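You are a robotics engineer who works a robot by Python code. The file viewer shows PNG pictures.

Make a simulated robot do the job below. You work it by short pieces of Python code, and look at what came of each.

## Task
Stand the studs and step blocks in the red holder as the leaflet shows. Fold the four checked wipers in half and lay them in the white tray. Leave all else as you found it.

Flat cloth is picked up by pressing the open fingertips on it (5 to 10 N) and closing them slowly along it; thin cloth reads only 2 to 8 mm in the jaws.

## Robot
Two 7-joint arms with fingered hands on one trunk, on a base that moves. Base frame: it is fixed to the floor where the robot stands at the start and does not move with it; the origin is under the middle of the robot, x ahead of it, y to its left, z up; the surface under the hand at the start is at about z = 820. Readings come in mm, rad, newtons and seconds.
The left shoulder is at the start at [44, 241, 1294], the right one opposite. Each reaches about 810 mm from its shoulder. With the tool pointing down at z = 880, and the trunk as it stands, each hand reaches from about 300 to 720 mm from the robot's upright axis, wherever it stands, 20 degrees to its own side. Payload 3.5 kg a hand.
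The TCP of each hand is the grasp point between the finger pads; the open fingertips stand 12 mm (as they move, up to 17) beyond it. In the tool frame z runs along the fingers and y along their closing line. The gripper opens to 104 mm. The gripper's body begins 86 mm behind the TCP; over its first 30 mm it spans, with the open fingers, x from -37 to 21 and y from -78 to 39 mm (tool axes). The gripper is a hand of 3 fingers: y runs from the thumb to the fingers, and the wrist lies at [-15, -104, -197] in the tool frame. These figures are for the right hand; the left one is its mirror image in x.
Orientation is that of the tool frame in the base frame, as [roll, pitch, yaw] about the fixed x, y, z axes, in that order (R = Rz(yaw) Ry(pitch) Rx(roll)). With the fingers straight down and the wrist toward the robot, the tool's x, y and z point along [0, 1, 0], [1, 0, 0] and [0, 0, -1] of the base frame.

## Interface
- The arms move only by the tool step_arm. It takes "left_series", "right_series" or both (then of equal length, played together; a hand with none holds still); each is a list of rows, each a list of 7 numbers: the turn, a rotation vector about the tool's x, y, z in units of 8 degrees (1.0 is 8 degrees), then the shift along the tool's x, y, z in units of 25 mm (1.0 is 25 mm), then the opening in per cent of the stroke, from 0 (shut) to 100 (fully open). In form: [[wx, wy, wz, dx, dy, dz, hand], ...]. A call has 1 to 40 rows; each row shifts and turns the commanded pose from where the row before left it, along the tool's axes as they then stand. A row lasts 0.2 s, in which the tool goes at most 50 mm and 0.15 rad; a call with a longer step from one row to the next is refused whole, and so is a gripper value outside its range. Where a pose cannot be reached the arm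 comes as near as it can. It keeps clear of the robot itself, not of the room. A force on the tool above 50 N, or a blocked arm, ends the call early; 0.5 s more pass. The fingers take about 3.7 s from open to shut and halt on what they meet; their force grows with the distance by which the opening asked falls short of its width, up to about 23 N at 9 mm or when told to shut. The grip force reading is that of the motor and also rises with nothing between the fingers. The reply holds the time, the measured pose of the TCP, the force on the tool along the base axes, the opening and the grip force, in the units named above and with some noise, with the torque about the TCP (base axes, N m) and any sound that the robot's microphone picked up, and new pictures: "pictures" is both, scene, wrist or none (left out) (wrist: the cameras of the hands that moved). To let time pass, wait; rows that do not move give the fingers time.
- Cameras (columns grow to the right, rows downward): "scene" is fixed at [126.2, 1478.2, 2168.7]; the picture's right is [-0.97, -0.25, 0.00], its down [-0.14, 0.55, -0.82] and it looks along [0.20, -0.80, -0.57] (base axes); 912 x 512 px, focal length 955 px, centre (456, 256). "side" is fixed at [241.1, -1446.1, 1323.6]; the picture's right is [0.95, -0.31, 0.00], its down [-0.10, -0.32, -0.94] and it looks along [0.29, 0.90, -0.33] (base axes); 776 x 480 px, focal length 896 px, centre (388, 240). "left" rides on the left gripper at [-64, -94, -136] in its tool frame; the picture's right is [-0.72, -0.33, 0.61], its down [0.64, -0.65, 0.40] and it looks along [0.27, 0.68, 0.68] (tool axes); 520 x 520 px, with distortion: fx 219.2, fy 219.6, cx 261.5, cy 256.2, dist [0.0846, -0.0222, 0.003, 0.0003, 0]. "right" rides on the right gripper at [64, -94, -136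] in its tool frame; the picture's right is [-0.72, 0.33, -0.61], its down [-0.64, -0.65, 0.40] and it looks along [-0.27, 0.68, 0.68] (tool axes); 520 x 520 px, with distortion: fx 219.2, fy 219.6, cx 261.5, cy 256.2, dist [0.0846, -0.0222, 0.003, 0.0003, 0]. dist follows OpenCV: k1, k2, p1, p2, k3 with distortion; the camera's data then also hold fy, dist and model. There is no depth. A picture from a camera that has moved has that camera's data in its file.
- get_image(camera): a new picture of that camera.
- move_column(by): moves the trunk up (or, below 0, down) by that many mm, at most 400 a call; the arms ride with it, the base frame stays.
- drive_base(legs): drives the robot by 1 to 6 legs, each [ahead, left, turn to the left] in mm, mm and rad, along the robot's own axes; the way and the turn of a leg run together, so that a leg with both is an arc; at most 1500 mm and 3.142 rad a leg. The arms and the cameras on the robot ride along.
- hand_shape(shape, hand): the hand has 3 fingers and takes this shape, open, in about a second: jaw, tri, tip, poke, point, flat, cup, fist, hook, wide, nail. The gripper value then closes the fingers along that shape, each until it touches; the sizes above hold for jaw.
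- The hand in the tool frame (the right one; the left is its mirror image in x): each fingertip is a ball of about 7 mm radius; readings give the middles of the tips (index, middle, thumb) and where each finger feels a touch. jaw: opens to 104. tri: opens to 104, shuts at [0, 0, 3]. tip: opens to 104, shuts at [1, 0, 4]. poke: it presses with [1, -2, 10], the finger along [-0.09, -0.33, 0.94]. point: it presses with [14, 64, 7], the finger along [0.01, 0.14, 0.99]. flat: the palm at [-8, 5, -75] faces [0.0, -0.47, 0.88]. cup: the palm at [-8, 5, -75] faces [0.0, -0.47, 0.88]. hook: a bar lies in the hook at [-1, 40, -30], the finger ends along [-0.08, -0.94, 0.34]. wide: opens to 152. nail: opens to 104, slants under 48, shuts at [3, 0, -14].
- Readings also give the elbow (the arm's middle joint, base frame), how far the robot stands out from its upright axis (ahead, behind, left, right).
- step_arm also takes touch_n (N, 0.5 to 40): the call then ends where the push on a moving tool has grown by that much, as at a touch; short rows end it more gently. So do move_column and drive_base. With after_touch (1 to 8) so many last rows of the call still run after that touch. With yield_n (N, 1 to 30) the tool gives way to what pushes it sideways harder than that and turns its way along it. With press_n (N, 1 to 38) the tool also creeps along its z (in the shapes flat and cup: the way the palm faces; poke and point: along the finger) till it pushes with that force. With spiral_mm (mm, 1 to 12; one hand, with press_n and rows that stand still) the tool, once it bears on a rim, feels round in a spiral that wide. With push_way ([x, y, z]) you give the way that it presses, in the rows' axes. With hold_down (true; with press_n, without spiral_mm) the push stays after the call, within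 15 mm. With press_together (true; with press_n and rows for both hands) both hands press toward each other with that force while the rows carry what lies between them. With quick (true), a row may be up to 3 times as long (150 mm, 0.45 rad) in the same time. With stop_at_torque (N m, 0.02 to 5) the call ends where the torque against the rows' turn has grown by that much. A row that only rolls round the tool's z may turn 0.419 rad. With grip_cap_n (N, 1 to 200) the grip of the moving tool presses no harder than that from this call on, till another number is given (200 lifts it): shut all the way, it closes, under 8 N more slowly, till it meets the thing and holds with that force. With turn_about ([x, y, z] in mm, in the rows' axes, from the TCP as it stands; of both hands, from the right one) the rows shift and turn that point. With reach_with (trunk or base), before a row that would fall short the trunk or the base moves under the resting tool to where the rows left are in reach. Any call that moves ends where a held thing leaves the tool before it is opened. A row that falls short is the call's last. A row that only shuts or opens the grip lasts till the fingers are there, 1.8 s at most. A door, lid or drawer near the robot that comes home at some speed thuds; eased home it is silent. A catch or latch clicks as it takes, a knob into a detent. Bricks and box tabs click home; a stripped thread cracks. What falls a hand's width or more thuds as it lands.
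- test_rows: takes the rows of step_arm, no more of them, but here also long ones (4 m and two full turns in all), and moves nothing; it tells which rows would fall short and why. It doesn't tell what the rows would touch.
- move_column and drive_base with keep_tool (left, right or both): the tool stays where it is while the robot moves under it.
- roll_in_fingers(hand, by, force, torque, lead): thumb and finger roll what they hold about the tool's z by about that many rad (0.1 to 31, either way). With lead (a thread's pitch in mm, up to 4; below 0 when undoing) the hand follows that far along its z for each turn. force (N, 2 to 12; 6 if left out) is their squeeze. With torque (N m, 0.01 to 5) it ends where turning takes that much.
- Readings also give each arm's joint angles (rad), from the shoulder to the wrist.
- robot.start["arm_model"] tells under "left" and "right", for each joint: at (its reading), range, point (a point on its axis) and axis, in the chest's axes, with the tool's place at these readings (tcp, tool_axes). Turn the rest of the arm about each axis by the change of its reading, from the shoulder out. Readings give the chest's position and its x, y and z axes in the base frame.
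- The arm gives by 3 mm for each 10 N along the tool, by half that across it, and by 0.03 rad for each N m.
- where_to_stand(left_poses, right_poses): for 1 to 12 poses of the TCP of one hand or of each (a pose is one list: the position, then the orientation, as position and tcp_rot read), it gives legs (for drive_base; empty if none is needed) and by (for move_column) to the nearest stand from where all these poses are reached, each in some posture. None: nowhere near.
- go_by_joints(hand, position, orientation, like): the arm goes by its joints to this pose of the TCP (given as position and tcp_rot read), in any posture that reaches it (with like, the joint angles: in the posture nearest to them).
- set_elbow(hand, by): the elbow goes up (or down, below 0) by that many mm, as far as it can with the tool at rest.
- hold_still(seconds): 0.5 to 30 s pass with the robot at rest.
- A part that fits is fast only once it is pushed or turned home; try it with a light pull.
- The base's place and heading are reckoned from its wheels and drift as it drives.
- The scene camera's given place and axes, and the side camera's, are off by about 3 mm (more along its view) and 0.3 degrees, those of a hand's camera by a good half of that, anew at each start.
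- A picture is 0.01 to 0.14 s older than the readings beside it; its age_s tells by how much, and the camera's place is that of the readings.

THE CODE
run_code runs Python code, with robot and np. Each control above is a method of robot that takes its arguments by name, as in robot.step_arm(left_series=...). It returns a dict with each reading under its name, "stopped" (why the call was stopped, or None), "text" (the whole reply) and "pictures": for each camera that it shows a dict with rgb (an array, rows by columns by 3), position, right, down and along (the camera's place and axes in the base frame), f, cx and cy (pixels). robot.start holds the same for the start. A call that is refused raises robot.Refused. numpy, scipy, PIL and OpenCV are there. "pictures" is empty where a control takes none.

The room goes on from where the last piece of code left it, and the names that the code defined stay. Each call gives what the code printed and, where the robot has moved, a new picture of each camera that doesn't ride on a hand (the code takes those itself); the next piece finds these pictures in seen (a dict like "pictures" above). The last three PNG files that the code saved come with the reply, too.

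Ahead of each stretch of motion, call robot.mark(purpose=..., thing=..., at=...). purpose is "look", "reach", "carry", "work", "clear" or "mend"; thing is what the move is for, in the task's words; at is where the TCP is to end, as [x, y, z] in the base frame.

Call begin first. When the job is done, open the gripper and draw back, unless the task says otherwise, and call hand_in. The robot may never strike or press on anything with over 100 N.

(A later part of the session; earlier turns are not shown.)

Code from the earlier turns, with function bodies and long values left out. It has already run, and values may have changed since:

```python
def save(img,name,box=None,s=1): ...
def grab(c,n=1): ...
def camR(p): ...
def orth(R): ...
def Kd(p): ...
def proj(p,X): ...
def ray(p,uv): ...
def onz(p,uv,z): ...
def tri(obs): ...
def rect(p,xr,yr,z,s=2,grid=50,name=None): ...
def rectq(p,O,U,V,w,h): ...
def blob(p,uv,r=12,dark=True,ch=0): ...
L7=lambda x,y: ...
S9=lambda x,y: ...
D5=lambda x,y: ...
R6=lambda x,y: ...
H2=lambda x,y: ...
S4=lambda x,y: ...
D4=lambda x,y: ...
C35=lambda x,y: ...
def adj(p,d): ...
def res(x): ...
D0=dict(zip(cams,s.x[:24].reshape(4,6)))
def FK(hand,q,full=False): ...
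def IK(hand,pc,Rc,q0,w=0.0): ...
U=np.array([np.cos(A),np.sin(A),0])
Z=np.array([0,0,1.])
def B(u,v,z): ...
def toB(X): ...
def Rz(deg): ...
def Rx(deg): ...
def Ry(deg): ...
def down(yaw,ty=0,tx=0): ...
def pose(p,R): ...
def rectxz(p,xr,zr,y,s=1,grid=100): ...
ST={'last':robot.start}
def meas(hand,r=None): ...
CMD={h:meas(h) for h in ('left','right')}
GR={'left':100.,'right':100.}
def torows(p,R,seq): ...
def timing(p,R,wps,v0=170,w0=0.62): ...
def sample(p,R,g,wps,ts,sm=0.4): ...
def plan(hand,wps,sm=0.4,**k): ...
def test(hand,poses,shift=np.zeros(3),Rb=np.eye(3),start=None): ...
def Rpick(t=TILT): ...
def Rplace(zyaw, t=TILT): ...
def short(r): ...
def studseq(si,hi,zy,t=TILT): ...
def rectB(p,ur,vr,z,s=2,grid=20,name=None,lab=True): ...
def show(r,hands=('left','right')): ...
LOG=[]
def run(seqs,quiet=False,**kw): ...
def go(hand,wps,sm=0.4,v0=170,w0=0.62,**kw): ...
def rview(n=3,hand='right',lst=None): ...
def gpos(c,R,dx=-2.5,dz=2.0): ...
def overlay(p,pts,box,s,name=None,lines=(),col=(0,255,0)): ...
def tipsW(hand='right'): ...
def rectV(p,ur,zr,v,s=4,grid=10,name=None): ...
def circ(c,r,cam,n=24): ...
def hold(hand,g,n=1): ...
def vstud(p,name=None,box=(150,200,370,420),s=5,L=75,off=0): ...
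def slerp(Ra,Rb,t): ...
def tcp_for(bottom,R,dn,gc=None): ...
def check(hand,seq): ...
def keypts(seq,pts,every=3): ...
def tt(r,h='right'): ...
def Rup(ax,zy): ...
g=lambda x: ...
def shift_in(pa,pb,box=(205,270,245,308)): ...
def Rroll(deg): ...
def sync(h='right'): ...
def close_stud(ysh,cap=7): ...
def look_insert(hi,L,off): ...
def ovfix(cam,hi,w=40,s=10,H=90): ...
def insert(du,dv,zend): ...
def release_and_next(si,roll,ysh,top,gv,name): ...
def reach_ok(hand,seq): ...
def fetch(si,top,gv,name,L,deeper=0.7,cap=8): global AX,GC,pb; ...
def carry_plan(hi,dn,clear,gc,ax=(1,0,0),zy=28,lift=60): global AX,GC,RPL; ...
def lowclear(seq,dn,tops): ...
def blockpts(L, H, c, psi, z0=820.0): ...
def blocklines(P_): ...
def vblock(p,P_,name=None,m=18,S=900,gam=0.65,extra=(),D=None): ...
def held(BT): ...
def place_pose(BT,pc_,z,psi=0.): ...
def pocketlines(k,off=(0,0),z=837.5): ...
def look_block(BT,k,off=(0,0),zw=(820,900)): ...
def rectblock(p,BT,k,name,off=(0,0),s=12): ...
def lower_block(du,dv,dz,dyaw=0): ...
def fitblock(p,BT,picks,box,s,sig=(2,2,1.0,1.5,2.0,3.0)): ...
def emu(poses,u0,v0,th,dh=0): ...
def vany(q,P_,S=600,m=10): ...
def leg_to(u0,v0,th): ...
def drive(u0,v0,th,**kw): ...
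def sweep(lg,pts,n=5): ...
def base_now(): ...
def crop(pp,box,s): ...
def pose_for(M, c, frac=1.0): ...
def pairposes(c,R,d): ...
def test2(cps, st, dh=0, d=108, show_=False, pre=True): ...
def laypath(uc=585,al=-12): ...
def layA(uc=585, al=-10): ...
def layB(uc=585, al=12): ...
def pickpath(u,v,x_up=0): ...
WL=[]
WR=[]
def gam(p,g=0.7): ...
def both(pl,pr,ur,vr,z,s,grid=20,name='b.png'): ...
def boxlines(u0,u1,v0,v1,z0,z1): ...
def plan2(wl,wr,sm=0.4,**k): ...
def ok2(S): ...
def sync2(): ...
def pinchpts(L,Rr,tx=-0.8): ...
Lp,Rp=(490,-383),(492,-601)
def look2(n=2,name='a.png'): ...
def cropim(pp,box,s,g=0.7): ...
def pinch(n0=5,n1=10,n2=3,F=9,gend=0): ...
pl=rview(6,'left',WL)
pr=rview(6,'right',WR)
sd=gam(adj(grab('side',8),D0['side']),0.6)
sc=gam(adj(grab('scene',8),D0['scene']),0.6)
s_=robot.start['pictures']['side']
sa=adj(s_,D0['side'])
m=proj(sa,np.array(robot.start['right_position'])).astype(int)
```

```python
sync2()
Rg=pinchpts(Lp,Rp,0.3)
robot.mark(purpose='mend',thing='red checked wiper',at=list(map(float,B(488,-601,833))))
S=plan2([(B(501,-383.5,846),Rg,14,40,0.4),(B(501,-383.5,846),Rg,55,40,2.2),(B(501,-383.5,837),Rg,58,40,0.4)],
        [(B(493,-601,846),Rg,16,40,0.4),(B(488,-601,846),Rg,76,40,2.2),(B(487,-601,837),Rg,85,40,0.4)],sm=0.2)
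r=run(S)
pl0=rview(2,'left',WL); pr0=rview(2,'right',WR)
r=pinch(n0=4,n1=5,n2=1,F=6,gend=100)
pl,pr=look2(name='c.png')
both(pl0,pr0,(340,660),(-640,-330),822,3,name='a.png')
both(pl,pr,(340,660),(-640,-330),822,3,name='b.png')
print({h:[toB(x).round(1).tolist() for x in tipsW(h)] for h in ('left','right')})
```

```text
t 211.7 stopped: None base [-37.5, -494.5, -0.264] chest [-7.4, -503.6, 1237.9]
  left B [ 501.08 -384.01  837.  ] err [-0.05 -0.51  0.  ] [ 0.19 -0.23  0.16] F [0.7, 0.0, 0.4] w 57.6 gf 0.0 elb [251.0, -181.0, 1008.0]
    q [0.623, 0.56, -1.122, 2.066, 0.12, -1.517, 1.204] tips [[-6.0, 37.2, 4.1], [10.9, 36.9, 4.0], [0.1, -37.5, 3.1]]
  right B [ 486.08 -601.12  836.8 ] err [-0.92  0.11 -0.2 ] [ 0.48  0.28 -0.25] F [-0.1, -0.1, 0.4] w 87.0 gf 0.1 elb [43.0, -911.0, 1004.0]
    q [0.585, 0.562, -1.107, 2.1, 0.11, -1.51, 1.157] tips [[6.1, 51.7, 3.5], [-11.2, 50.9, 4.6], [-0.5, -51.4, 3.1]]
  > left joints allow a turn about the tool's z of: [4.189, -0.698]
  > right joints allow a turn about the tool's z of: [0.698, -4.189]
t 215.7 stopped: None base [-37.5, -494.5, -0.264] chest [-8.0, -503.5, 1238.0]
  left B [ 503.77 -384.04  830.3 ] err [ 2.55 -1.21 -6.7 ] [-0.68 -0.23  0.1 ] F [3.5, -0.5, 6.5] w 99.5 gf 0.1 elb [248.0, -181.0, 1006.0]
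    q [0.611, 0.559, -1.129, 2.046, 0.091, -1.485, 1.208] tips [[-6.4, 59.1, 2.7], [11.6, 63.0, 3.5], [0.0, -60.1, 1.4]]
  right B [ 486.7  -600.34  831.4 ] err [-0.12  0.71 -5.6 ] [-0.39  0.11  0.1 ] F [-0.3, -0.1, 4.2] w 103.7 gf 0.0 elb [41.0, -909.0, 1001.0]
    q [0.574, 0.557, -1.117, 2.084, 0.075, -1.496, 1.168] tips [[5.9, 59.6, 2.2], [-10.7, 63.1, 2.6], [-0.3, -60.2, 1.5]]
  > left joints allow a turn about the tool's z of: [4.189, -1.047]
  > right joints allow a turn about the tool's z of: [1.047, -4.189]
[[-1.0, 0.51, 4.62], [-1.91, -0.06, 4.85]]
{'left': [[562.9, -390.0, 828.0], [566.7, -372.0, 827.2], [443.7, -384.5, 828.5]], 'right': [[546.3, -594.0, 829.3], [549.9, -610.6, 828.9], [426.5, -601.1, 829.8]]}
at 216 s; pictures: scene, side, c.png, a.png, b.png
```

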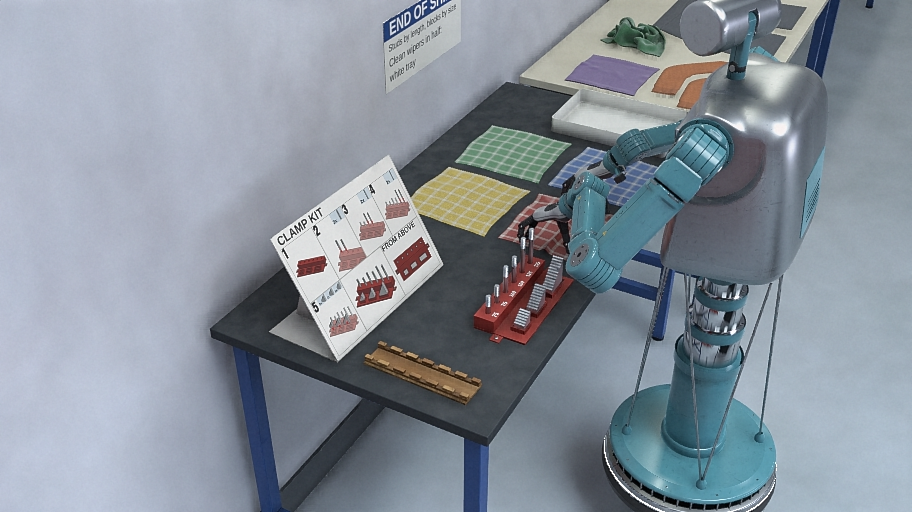

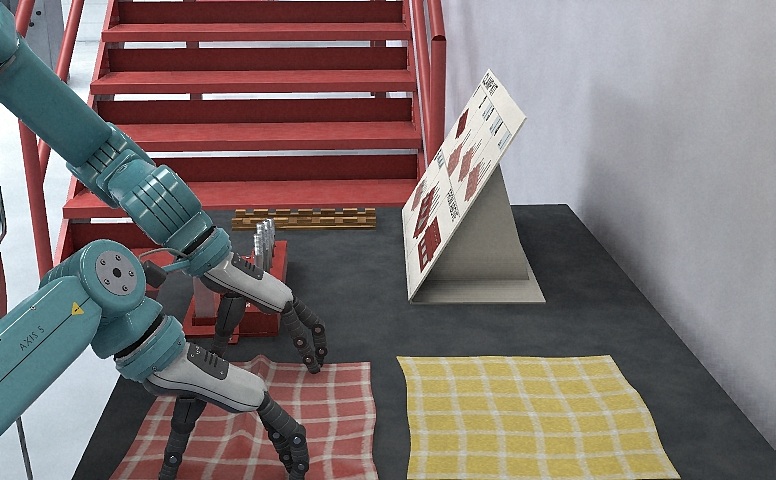

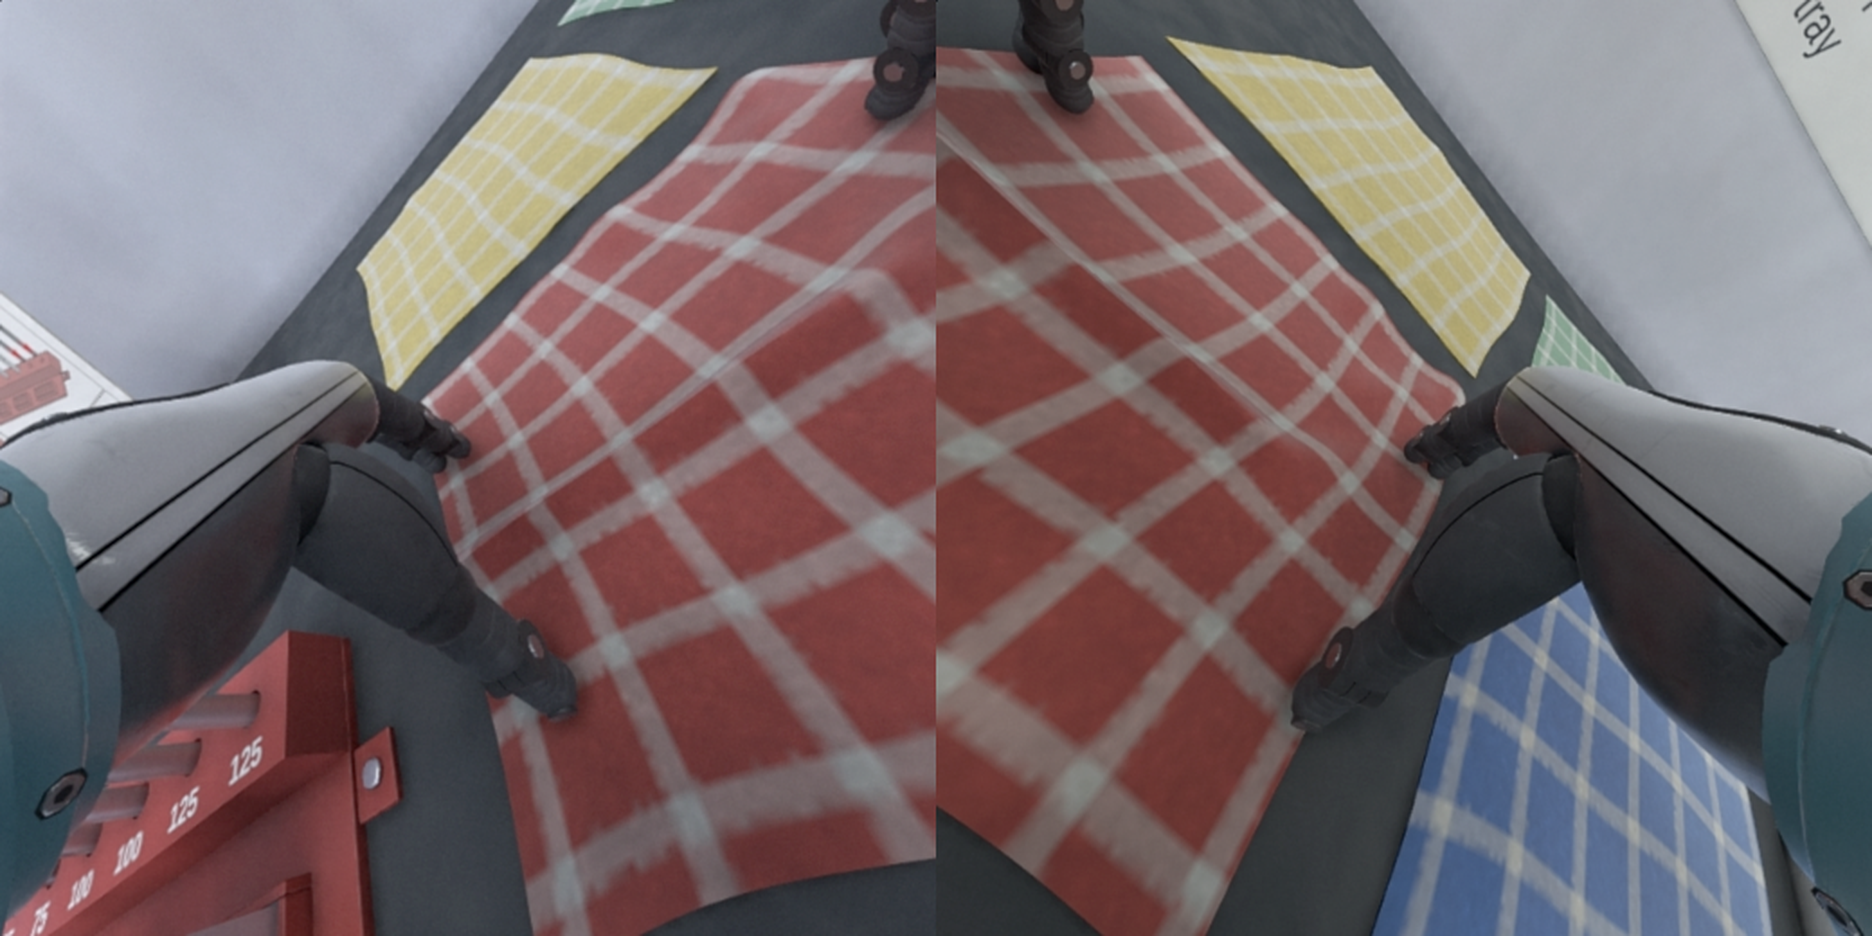

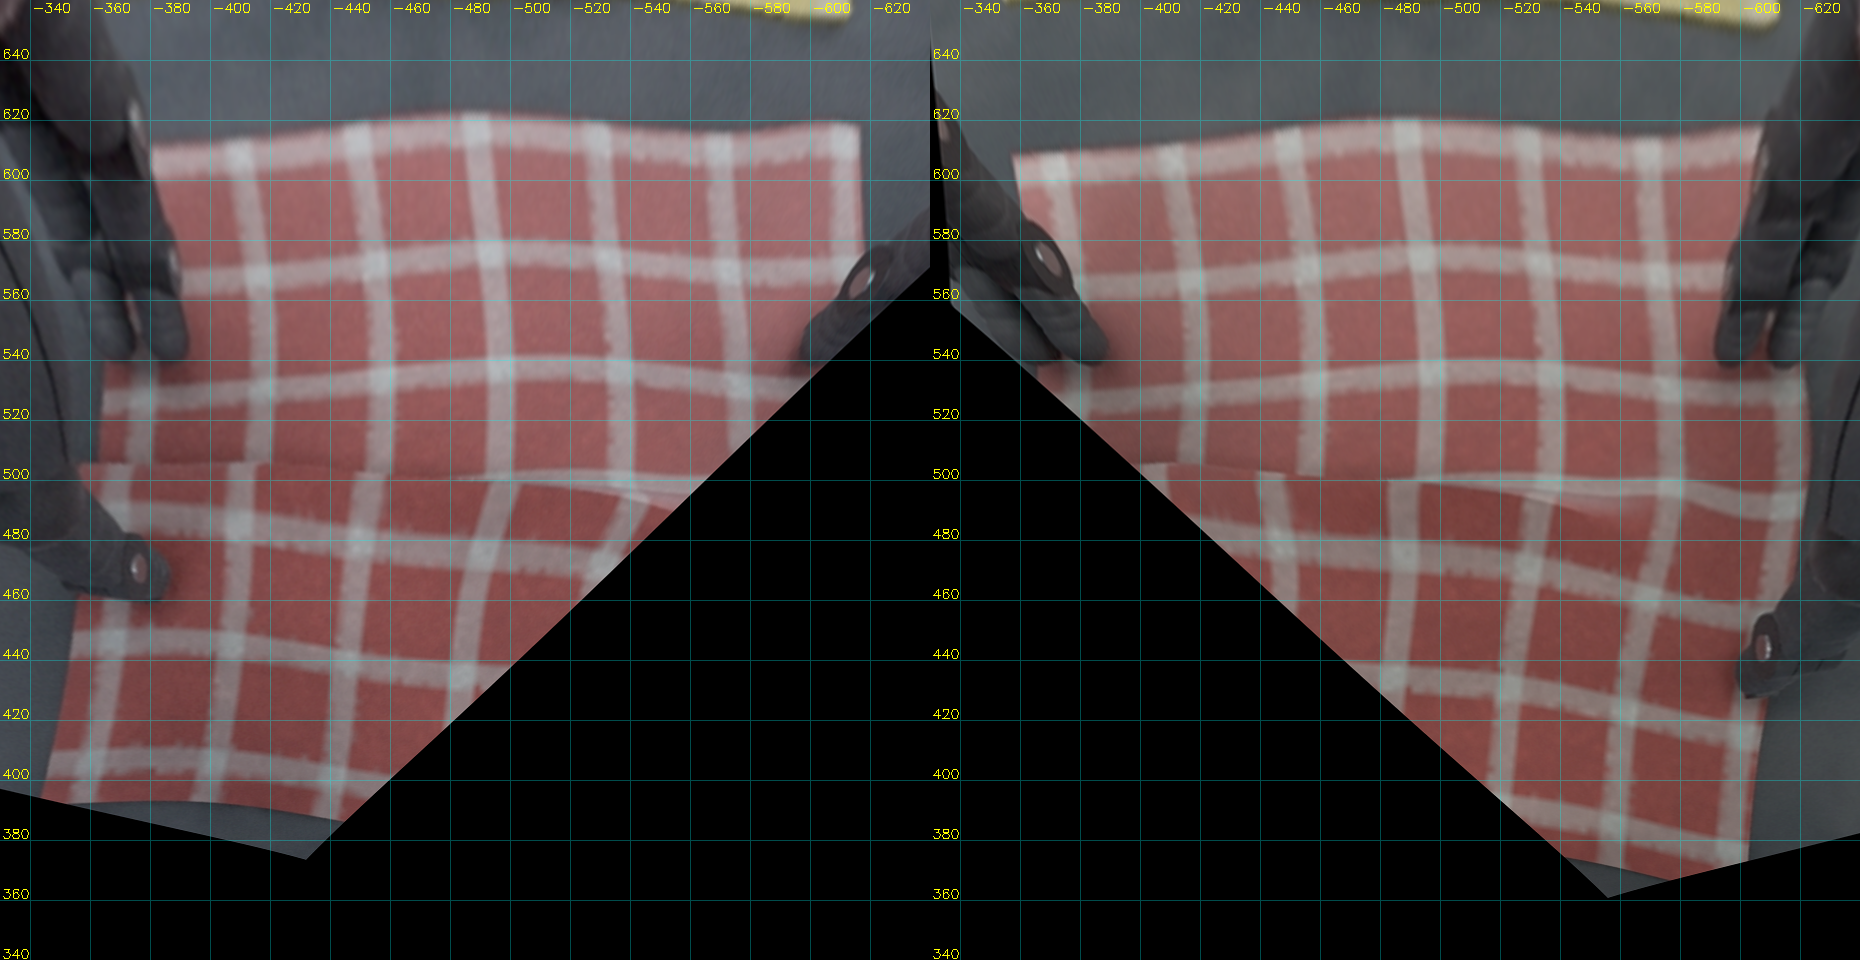

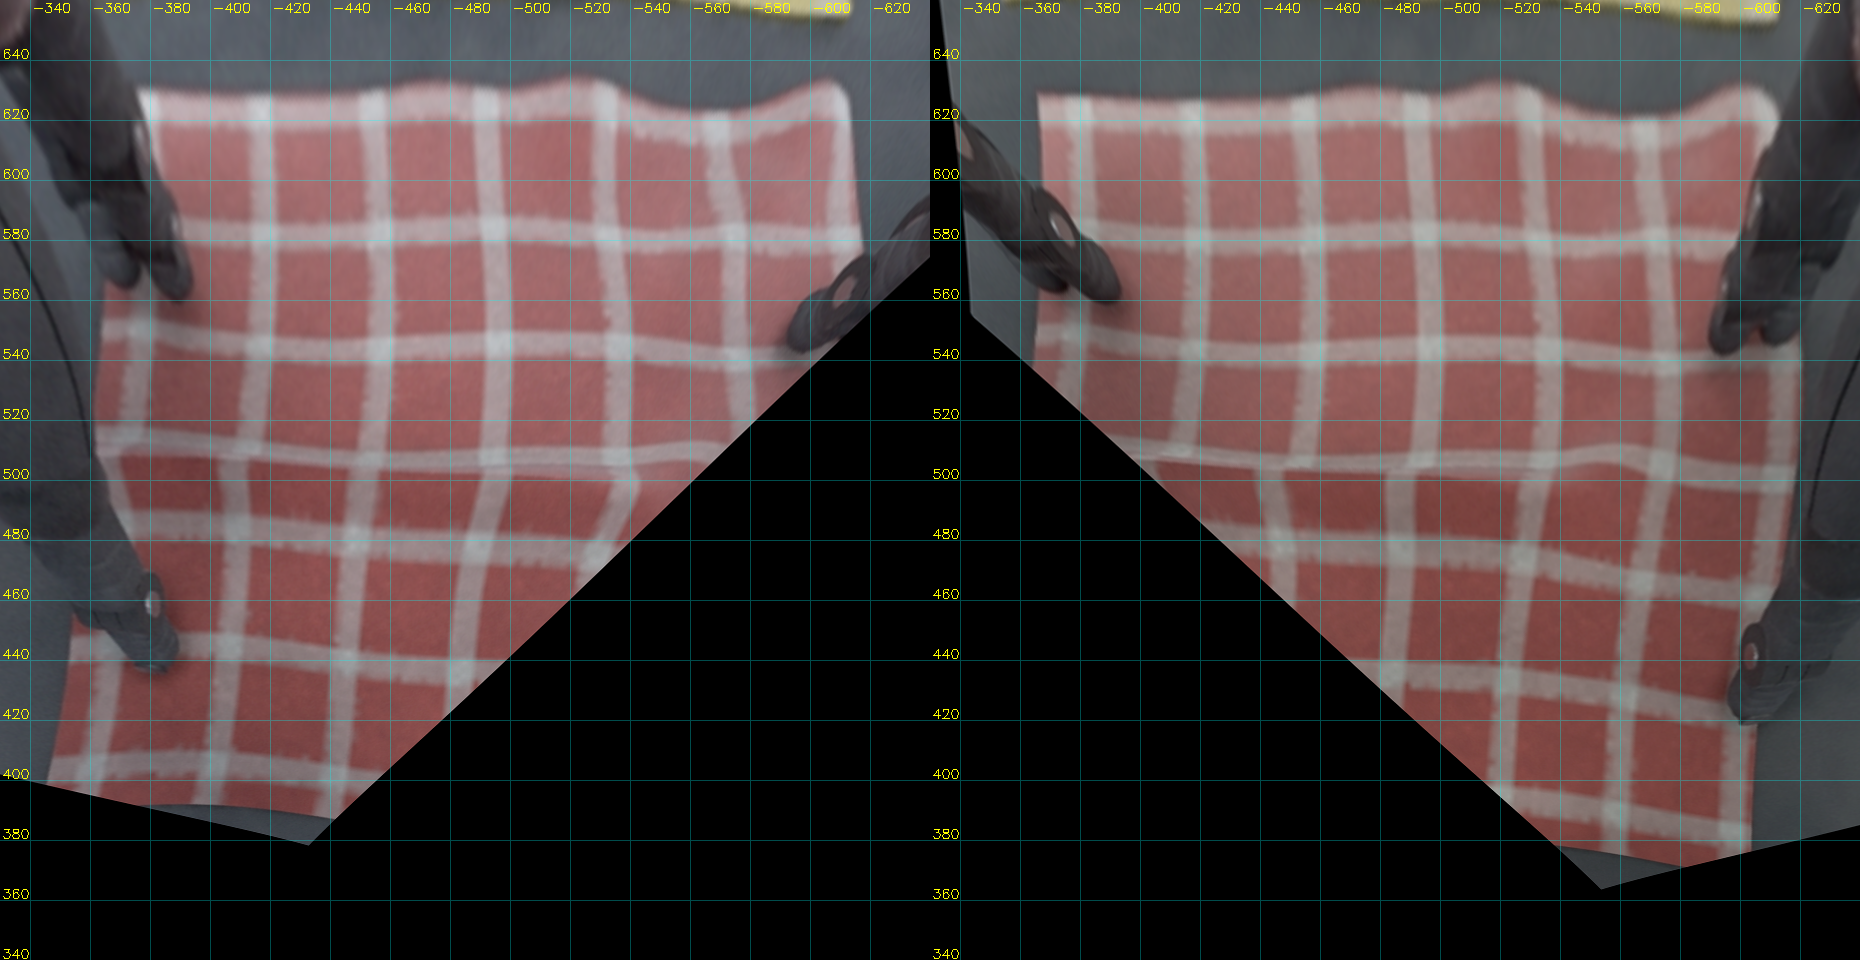

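```python
print(ST['last']['text'])
pl=rview(6,'left',WL); pr=rview(6,'right',WR)
save(np.vstack([np.hstack([cropim(pl,(265,355,345,415),11,0.55),cropim(pr,(180,355,260,415),11,0.55)]),np.hstack([cropim(pl,(455,15,520,75),11,0.55),cropim(pr,(15,15,110,75),11,0.55)])]),'a.png')
sd=gam(adj(grab('side',8),D0['side']),0.6)
save(np.vstack([overlay(sd,[],(200,325,335,385),12),overlay(sd,[],(150,420,285,480),12)]),'b.png')
sc=gam(adj(grab('scene',8),D0['scene']),0.6); save(sc,'c.png',(510,205,590,265),20)
```

```text
time: 215.7
left_position: [392.0, -497.6, 830.3]
left_tcp_rot: [3.135, 0.004, 1.326]
left_contact_force: [3.5, -0.5, 6.5]
left_mean force: [-1.0, 0.51, 4.62]
left_moment: [-0.09, -0.24, -0.06]
left_gripper_width: 99.5
left_grasp_force: 0.1
left_shape: jaw
left_fingertips: [[-6.4, 59.1, 2.7], [11.6, 63.0, 3.5], [0.0, -60.1, 1.4]]
left_joint angles: [0.611, 0.559, -1.129, 2.046, 0.091, -1.485, 1.208]
left_elbow: [248.0, -181.0, 1006.0]
right_position: [321.5, -702.8, 831.4]
right_tcp_rot: [3.14, -0.002, 1.326]
right_contact_force: [-0.3, -0.1, 4.2]
right_mean force: [-1.91, -0.06, 4.85]
right_moment: [-0.08, -0.22, 0.01]
right_gripper_width: 103.7
right_grasp_force: 0.0
right_shape: jaw
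right_fingertips: [[5.9, 59.6, 2.2], [-10.7, 63.1, 2.6], [-0.3, -60.2, 1.5]]
right_joint angles: [0.574, 0.557, -1.117, 2.084, 0.075, -1.496, 1.168]
right_elbow: [41.0, -909.0, 1001.0]
left joints allow a turn about the tool's z of: [4.189, -1.047]
right joints allow a turn about the tool's z of: [1.047, -4.189]
trunk travel left (down, up): [-332.0, 422.0]
robot x, y, heading: [-37.5, -494.5, -0.264]
stands out: [500.0, 240.0, 450.0, 450.0]
chest position: [-8.0, -503.5, 1238.0]
chest axes: [[0.9597, -0.2617, -0.1026], [0.2631, 0.9648, 0.0], [0.099, -0.027, 0.9947]]
at 216 s; pictures: a.png, b.png, c.png
```

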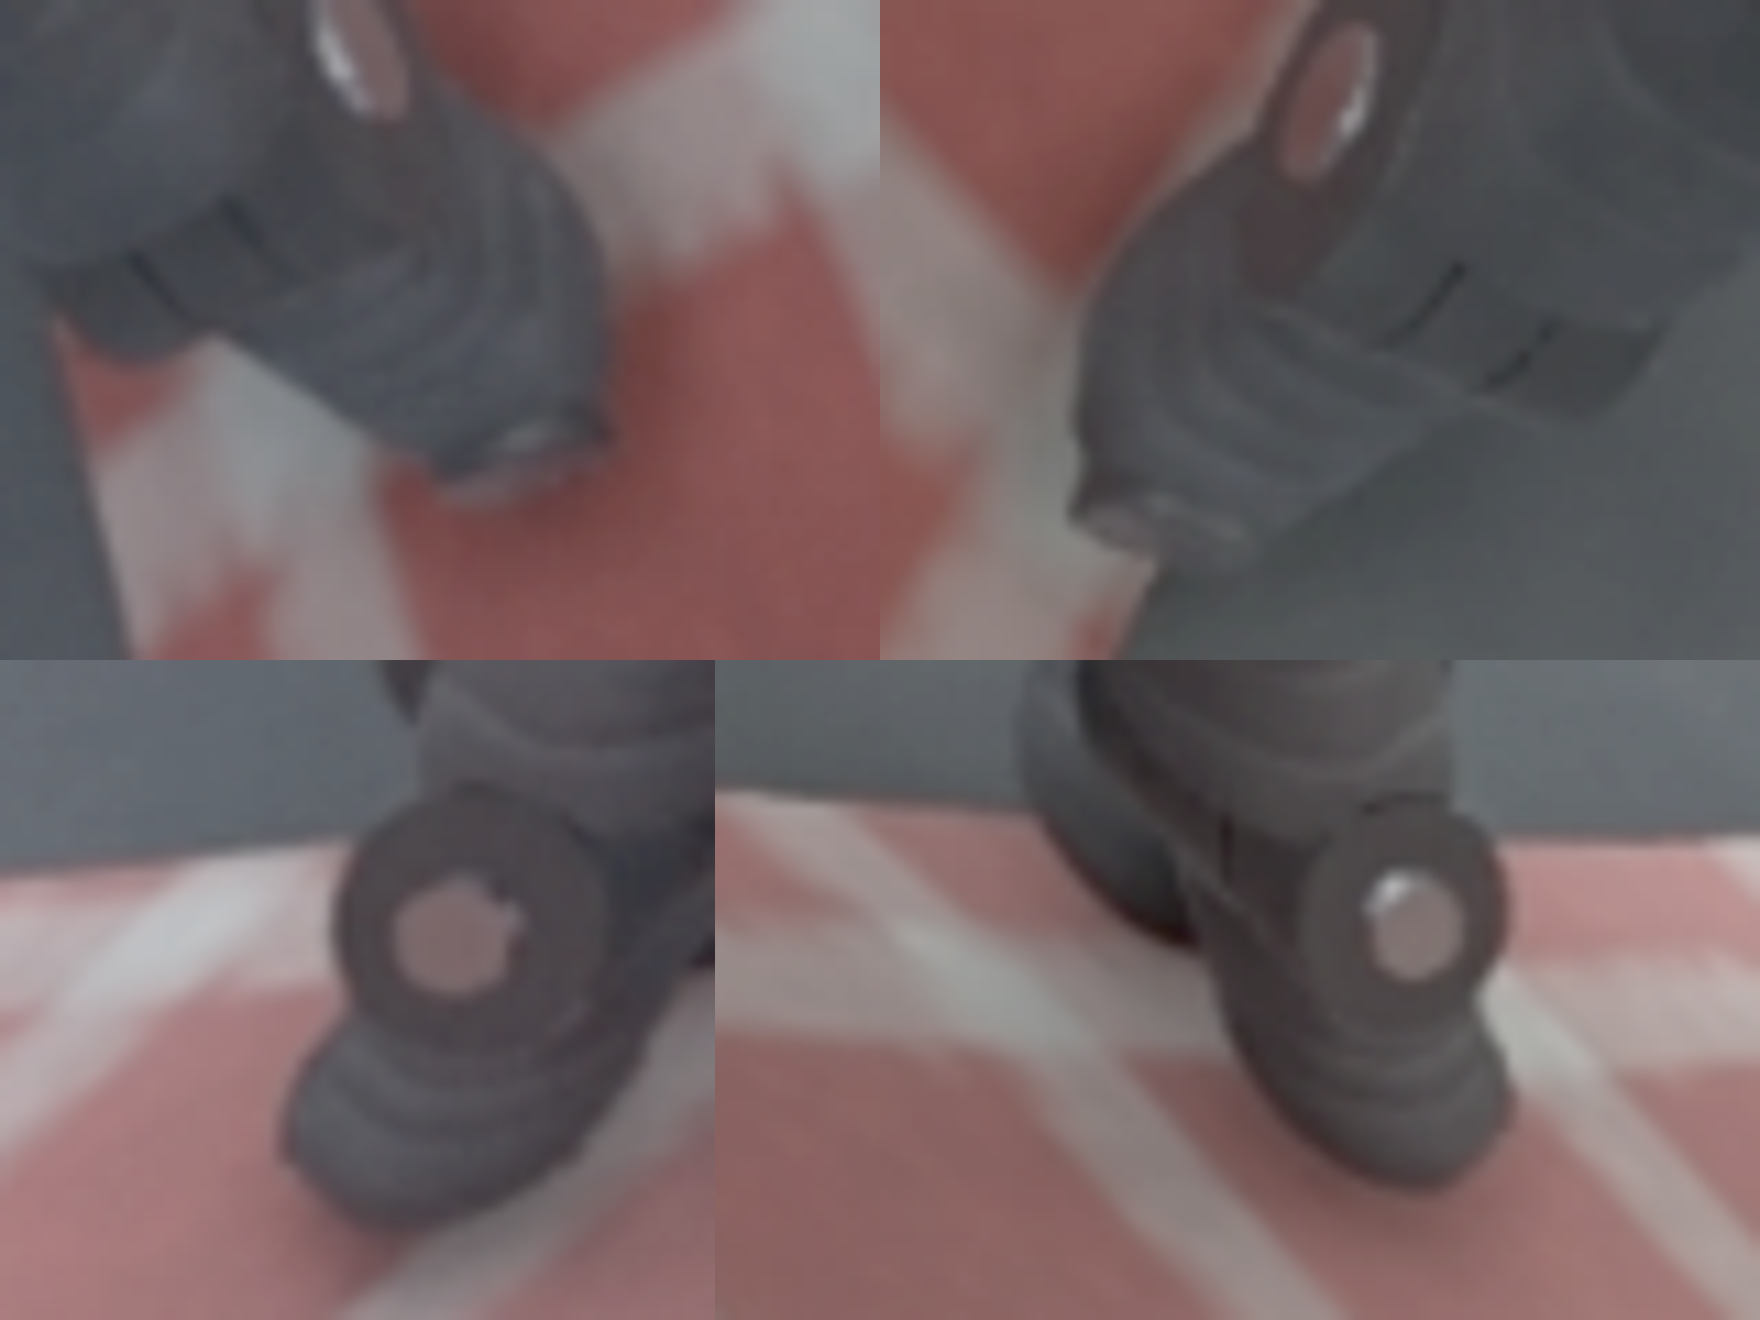

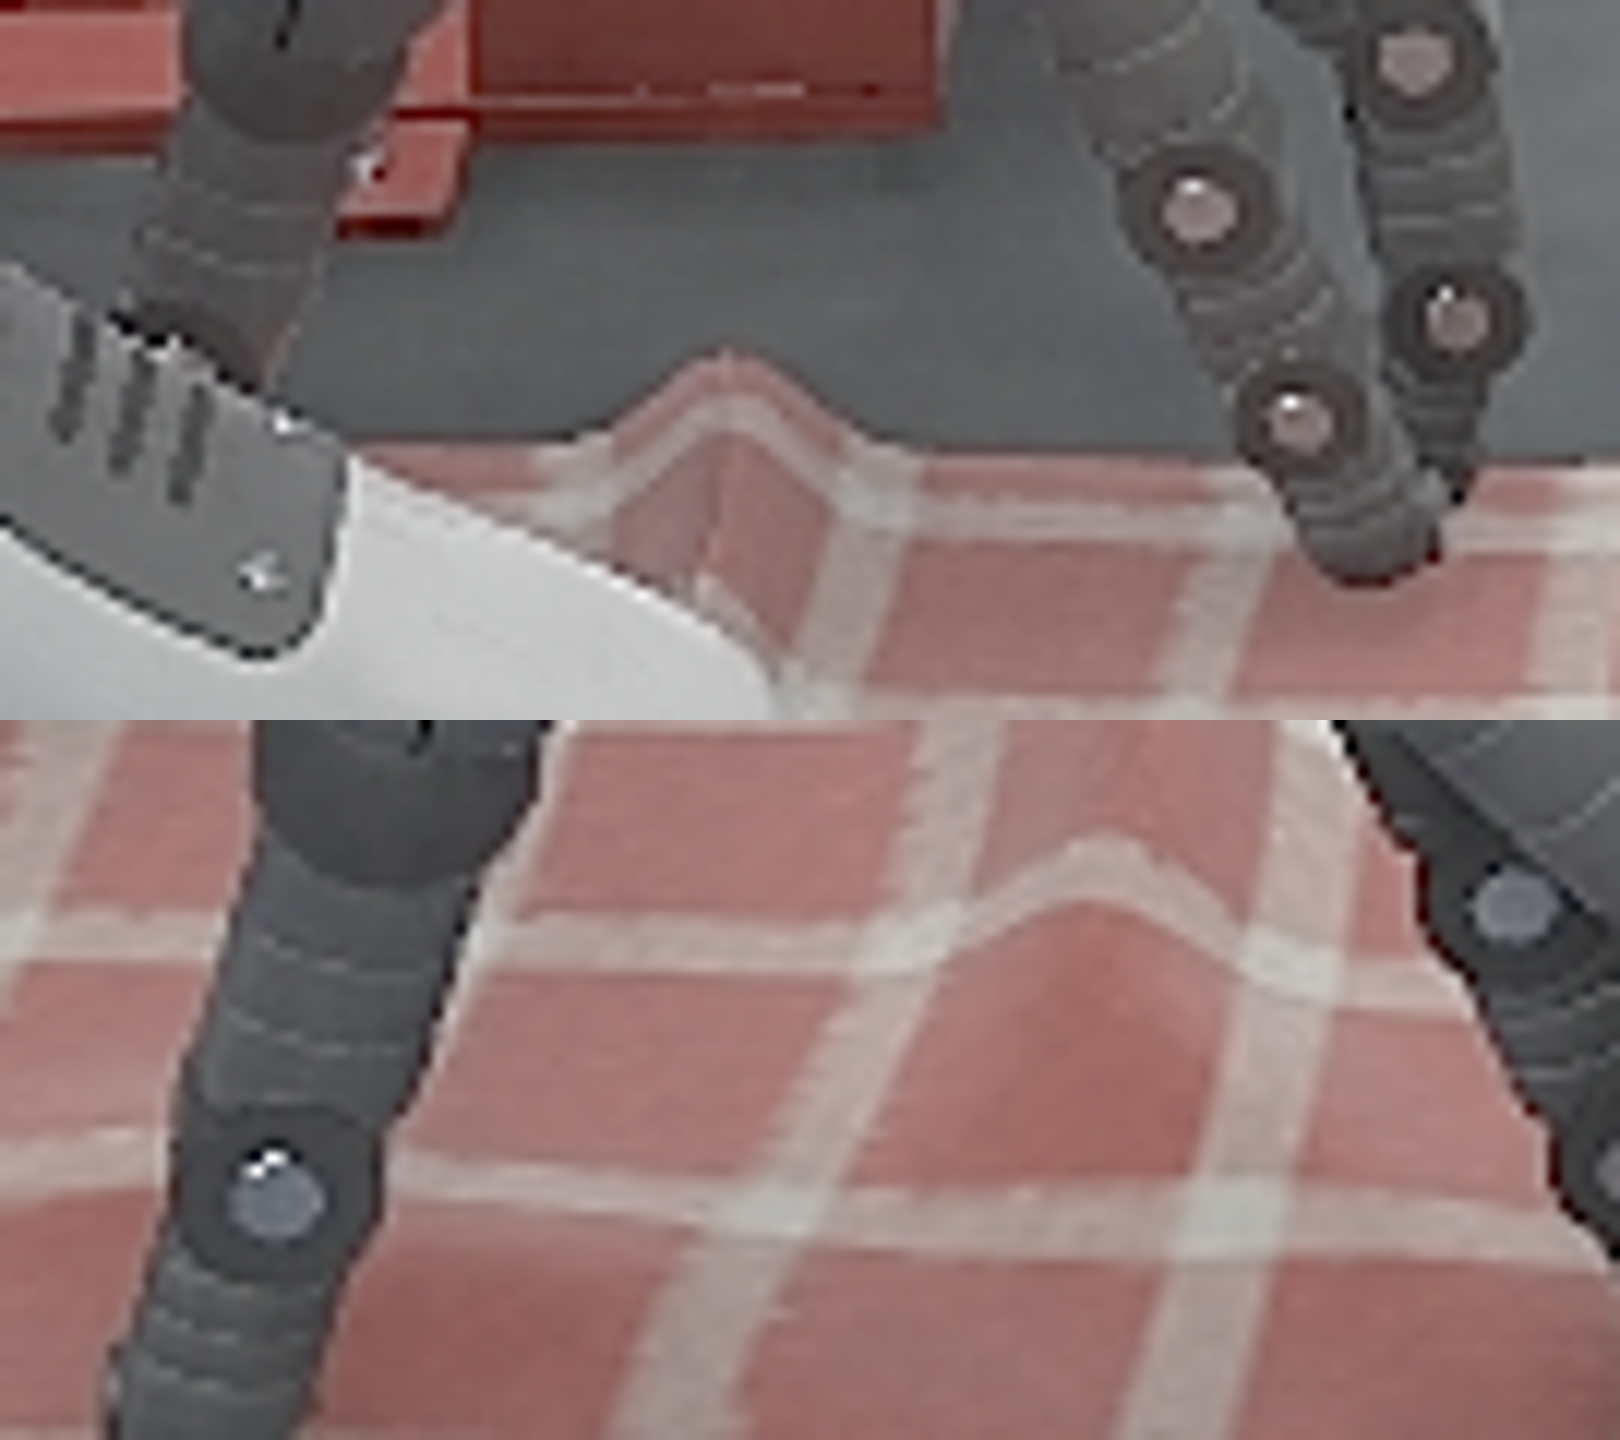

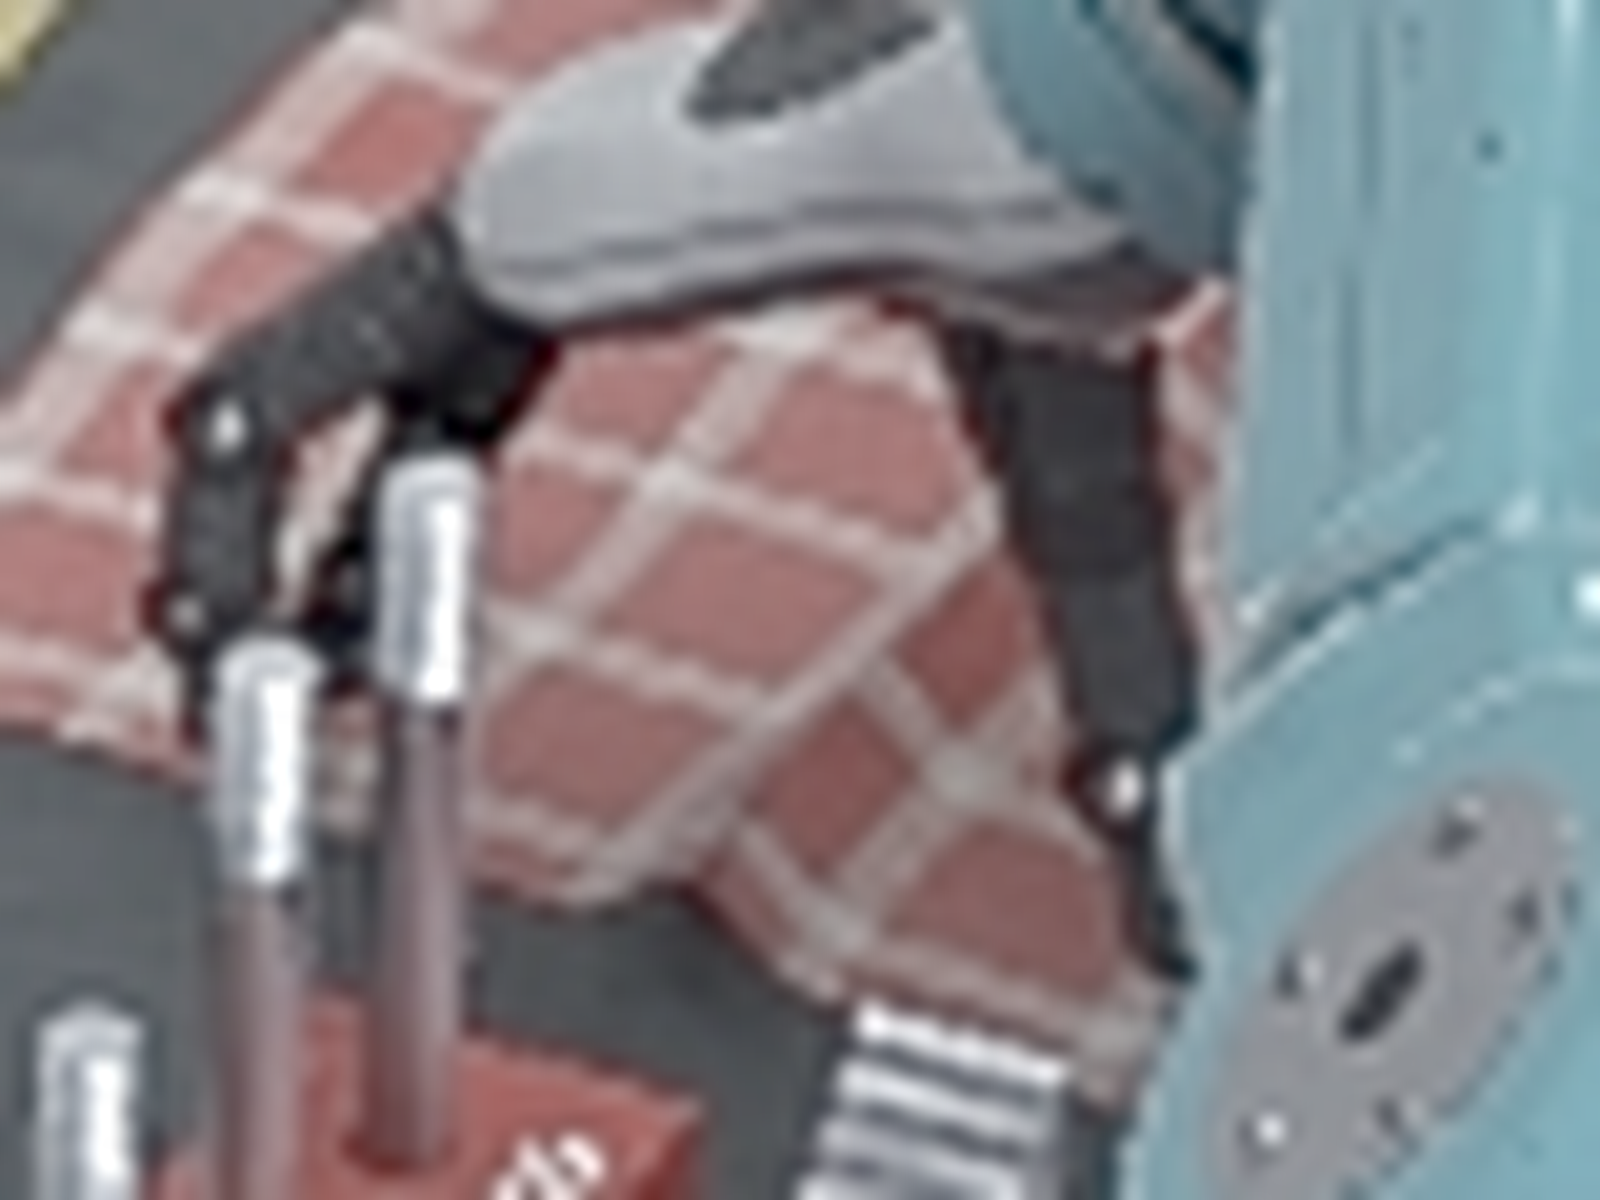

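```python
for r_ in LOG[-7:]:
    print(r_['time'])
    for h in ('left','right'):
        p_,R_=meas(h,r_); M=np.array(r_[h+'_moment']); F=np.array(r_[h+'_contact_force'])
        print('  ',h,'F tool',(R_.T@F).round(1),'M tool',(R_.T@M).round(2),'tilt',np.degrees(np.arcsin(-R_[2,1])).round(2),'roll',np.degrees(np.arcsin(-R_[2,0])).round(2),'z',p_[2],r_[h+'_fingertips'])
for i in range(3):
    r=robot.get_image(camera='left'); print([k for k in r if k!='pictures'], r['text'][:300])
```

```text
192.5
   left F tool [0.6 0.4 0.3] M tool [ 0.02 -0.08  0.04] tilt -0.02 roll 0.0 z 1000.4 [[-6.0, 29.9, 3.9], [10.1, 30.0, 3.5], [0.8, -31.1, 2.6]]
   right F tool [ 0.8 -0.2  0. ] M tool [-0.02 -0.1   0.07] tilt 0.02 roll -0.23 z 999.7 [[6.2, 31.0, 4.5], [-10.8, 31.2, 4.0], [0.0, -31.9, 3.6]]
197.1
   left F tool [0.5 0.3 0.3] M tool [-0.   -0.08  0.03] tilt -0.49 roll -0.0 z 839.0 [[-6.0, 29.9, 3.9], [10.1, 30.0, 3.5], [0.8, -31.1, 2.6]]
   right F tool [-0.8 -0.1 -0. ] M tool [ 0.    0.1  -0.07] tilt -0.72 roll 0.0 z 839.2 [[6.2, 31.0, 4.5], [-10.8, 31.2, 4.0], [0.0, -31.9, 3.6]]
199.8
   left F tool [ 1.4  0.8 -1.2] M tool [-0.15 -0.21  0.13] tilt -1.12 roll 0.11 z 832.2 [[-6.3, 16.9, 2.4], [11.0, 20.6, 4.1], [0.6, -15.8, 2.0]]
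   right F tool [ 0.   1.8 -5.2] M tool [ 0.05  0.03 -0.01] tilt -1.12 roll -0.17 z 832.7 [[6.2, 27.1, 4.2], [-11.0, 26.0, 4.0], [0.0, -23.8, 2.6]]
201.3
   left F tool [0.2 0.5 0.9] M tool [-0.02 -0.07  0.03] tilt 1.98 roll 0.11 z 834.1 [[-6.0, 25.7, 3.5], [10.5, 27.2, 3.9], [-0.6, -27.0, 2.6]]
   right F tool [ 0.8  0.5 -0.8] M tool [ 0.01 -0.09  0.04] tilt 2.1 roll -0.11 z 834.1 [[5.6, 29.9, 4.0], [-11.3, 28.8, 4.9], [0.5, -30.5, 3.1]]
205.5
   left F tool [0.  0.4 0.3] M tool [ 0.02 -0.01  0.01] tilt 1.58 roll 0.17 z 832.2 [[-6.6, 8.3, 1.9], [11.5, 9.8, 2.1], [-1.3, -3.3, -0.3]]
   right F tool [-0.4  0.1 -0.7] M tool [-0.02  0.05 -0.03] tilt 1.12 roll 0.11 z 831.6 [[6.3, 7.6, 1.6], [-10.9, 17.9, 1.6], [0.2, -1.6, 0.2]]
211.7
   left F tool [ 0.2  0.7 -0.4] M tool [ 0.11 -0.03  0.01] tilt 0.49 roll 0.23 z 837.0 [[-6.0, 37.2, 4.1], [10.9, 36.9, 4.0], [0.1, -37.5, 3.1]]
   right F tool [-0.1 -0.1 -0.4] M tool [ 0.03  0.02 -0.03] tilt 0.78 roll -0.29 z 836.8 [[6.1, 51.7, 3.5], [-11.2, 50.9, 4.6], [-0.5, -51.4, 3.1]]
215.7
   left F tool [ 0.3  3.6 -6.5] M tool [-0.25 -0.03  0.06] tilt -0.38 roll 0.23 z 830.3 [[-6.4, 59.1, 2.7], [11.6, 63.0, 3.5], [0.0, -60.1, 1.4]]
   right F tool [-0.2 -0.3 -4.2] M tool [-0.23 -0.02 -0.01] tilt -0.09 roll -0.11 z 831.4 [[5.9, 59.6, 2.2], [-10.7, 63.1, 2.6], [-0.3, -60.2, 1.5]]
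['stopped', 'text', 'taken'] taken
['stopped', 'text', 'taken'] taken
['stopped', 'text', 'taken'] taken
at 216 s; pictures: none, as the robot has not moved
```

```python
sync2()
Rg=pinchpts(Lp,Rp,-1.8)
pL=CMD['left'][0]; pR=CMD['right'][0]
robot.mark(purpose='mend',thing='red checked wiper',at=list(map(float,pR-U*7)))
S=plan2([(pL+Z*1.5,Rg,100,20,0.6),(pL+Z*1.5-U*18,Rg,100,20)],[(pR+Z*1.0,Rg,100,20,0.6),(pR+Z*1.0-U*7,Rg,100,20)],sm=0.2)
r=run(S,press_n=6)
for h in ('left','right'):
    p_,R_=meas(h); print(h,(R_.T@np.array(r[h+'_contact_force'])).round(1),(R_.T@np.array(r[h+'_moment'])).round(2))
pl,pr=look2(name='c.png')
both(pl,pr,(340,660),(-640,-330),822,3,name='b.png')
print({h:[toB(x).round(1).tolist() for x in tipsW(h)] for h in ('left','right')})
```

```text
t 218.0 stopped: None base [-37.5, -494.5, -0.264] chest [-7.4, -503.6, 1237.9]
  left B [ 485.41 -383.71  830.7 ] err [-0.27  0.41 -1.1 ] [ 0.39  0.01 -0.24] F [4.1, -0.7, 5.5] w 98.2 gf 0.0 elb [238.0, -175.0, 1002.0]
    q [0.569, 0.571, -1.147, 2.107, 0.028, -1.522, 1.237] tips [[-6.6, 57.6, 3.3], [10.9, 59.9, 4.1], [-0.4, -60.3, 1.0]]
  right B [ 481.88 -601.27  830.7 ] err [ 1.88 -1.45 -1.7 ] [0.39 0.11 0.05] F [2.1, -0.6, 6.5] w 92.8 gf 0.0 elb [34.0, -910.0, 1000.0]
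    q [0.552, 0.569, -1.126, 2.108, 0.033, -1.489, 1.182] tips [[6.1, 56.3, 3.3], [-11.4, 59.3, 4.2], [0.0, -57.3, 0.7]]
  > left joints allow a turn about the tool's z of: [4.363, -1.047]
  > right joints allow a turn about the tool's z of: [1.047, -4.363]
left [ 0.3  4.3 -5.4] [ 0.16 -0.09  0.03]
right [-0.1  2.3 -6.4] [ 0.05 -0.04 -0.06]
{'left': [[543.2, -389.5, 828.8], [545.2, -372.0, 828.1], [425.2, -384.9, 828.2]], 'right': [[538.2, -594.7, 828.8], [541.4, -612.2, 827.9], [424.6, -601.8, 828.6]]}
at 220 s; pictures: scene, side, c.png, b.png
```

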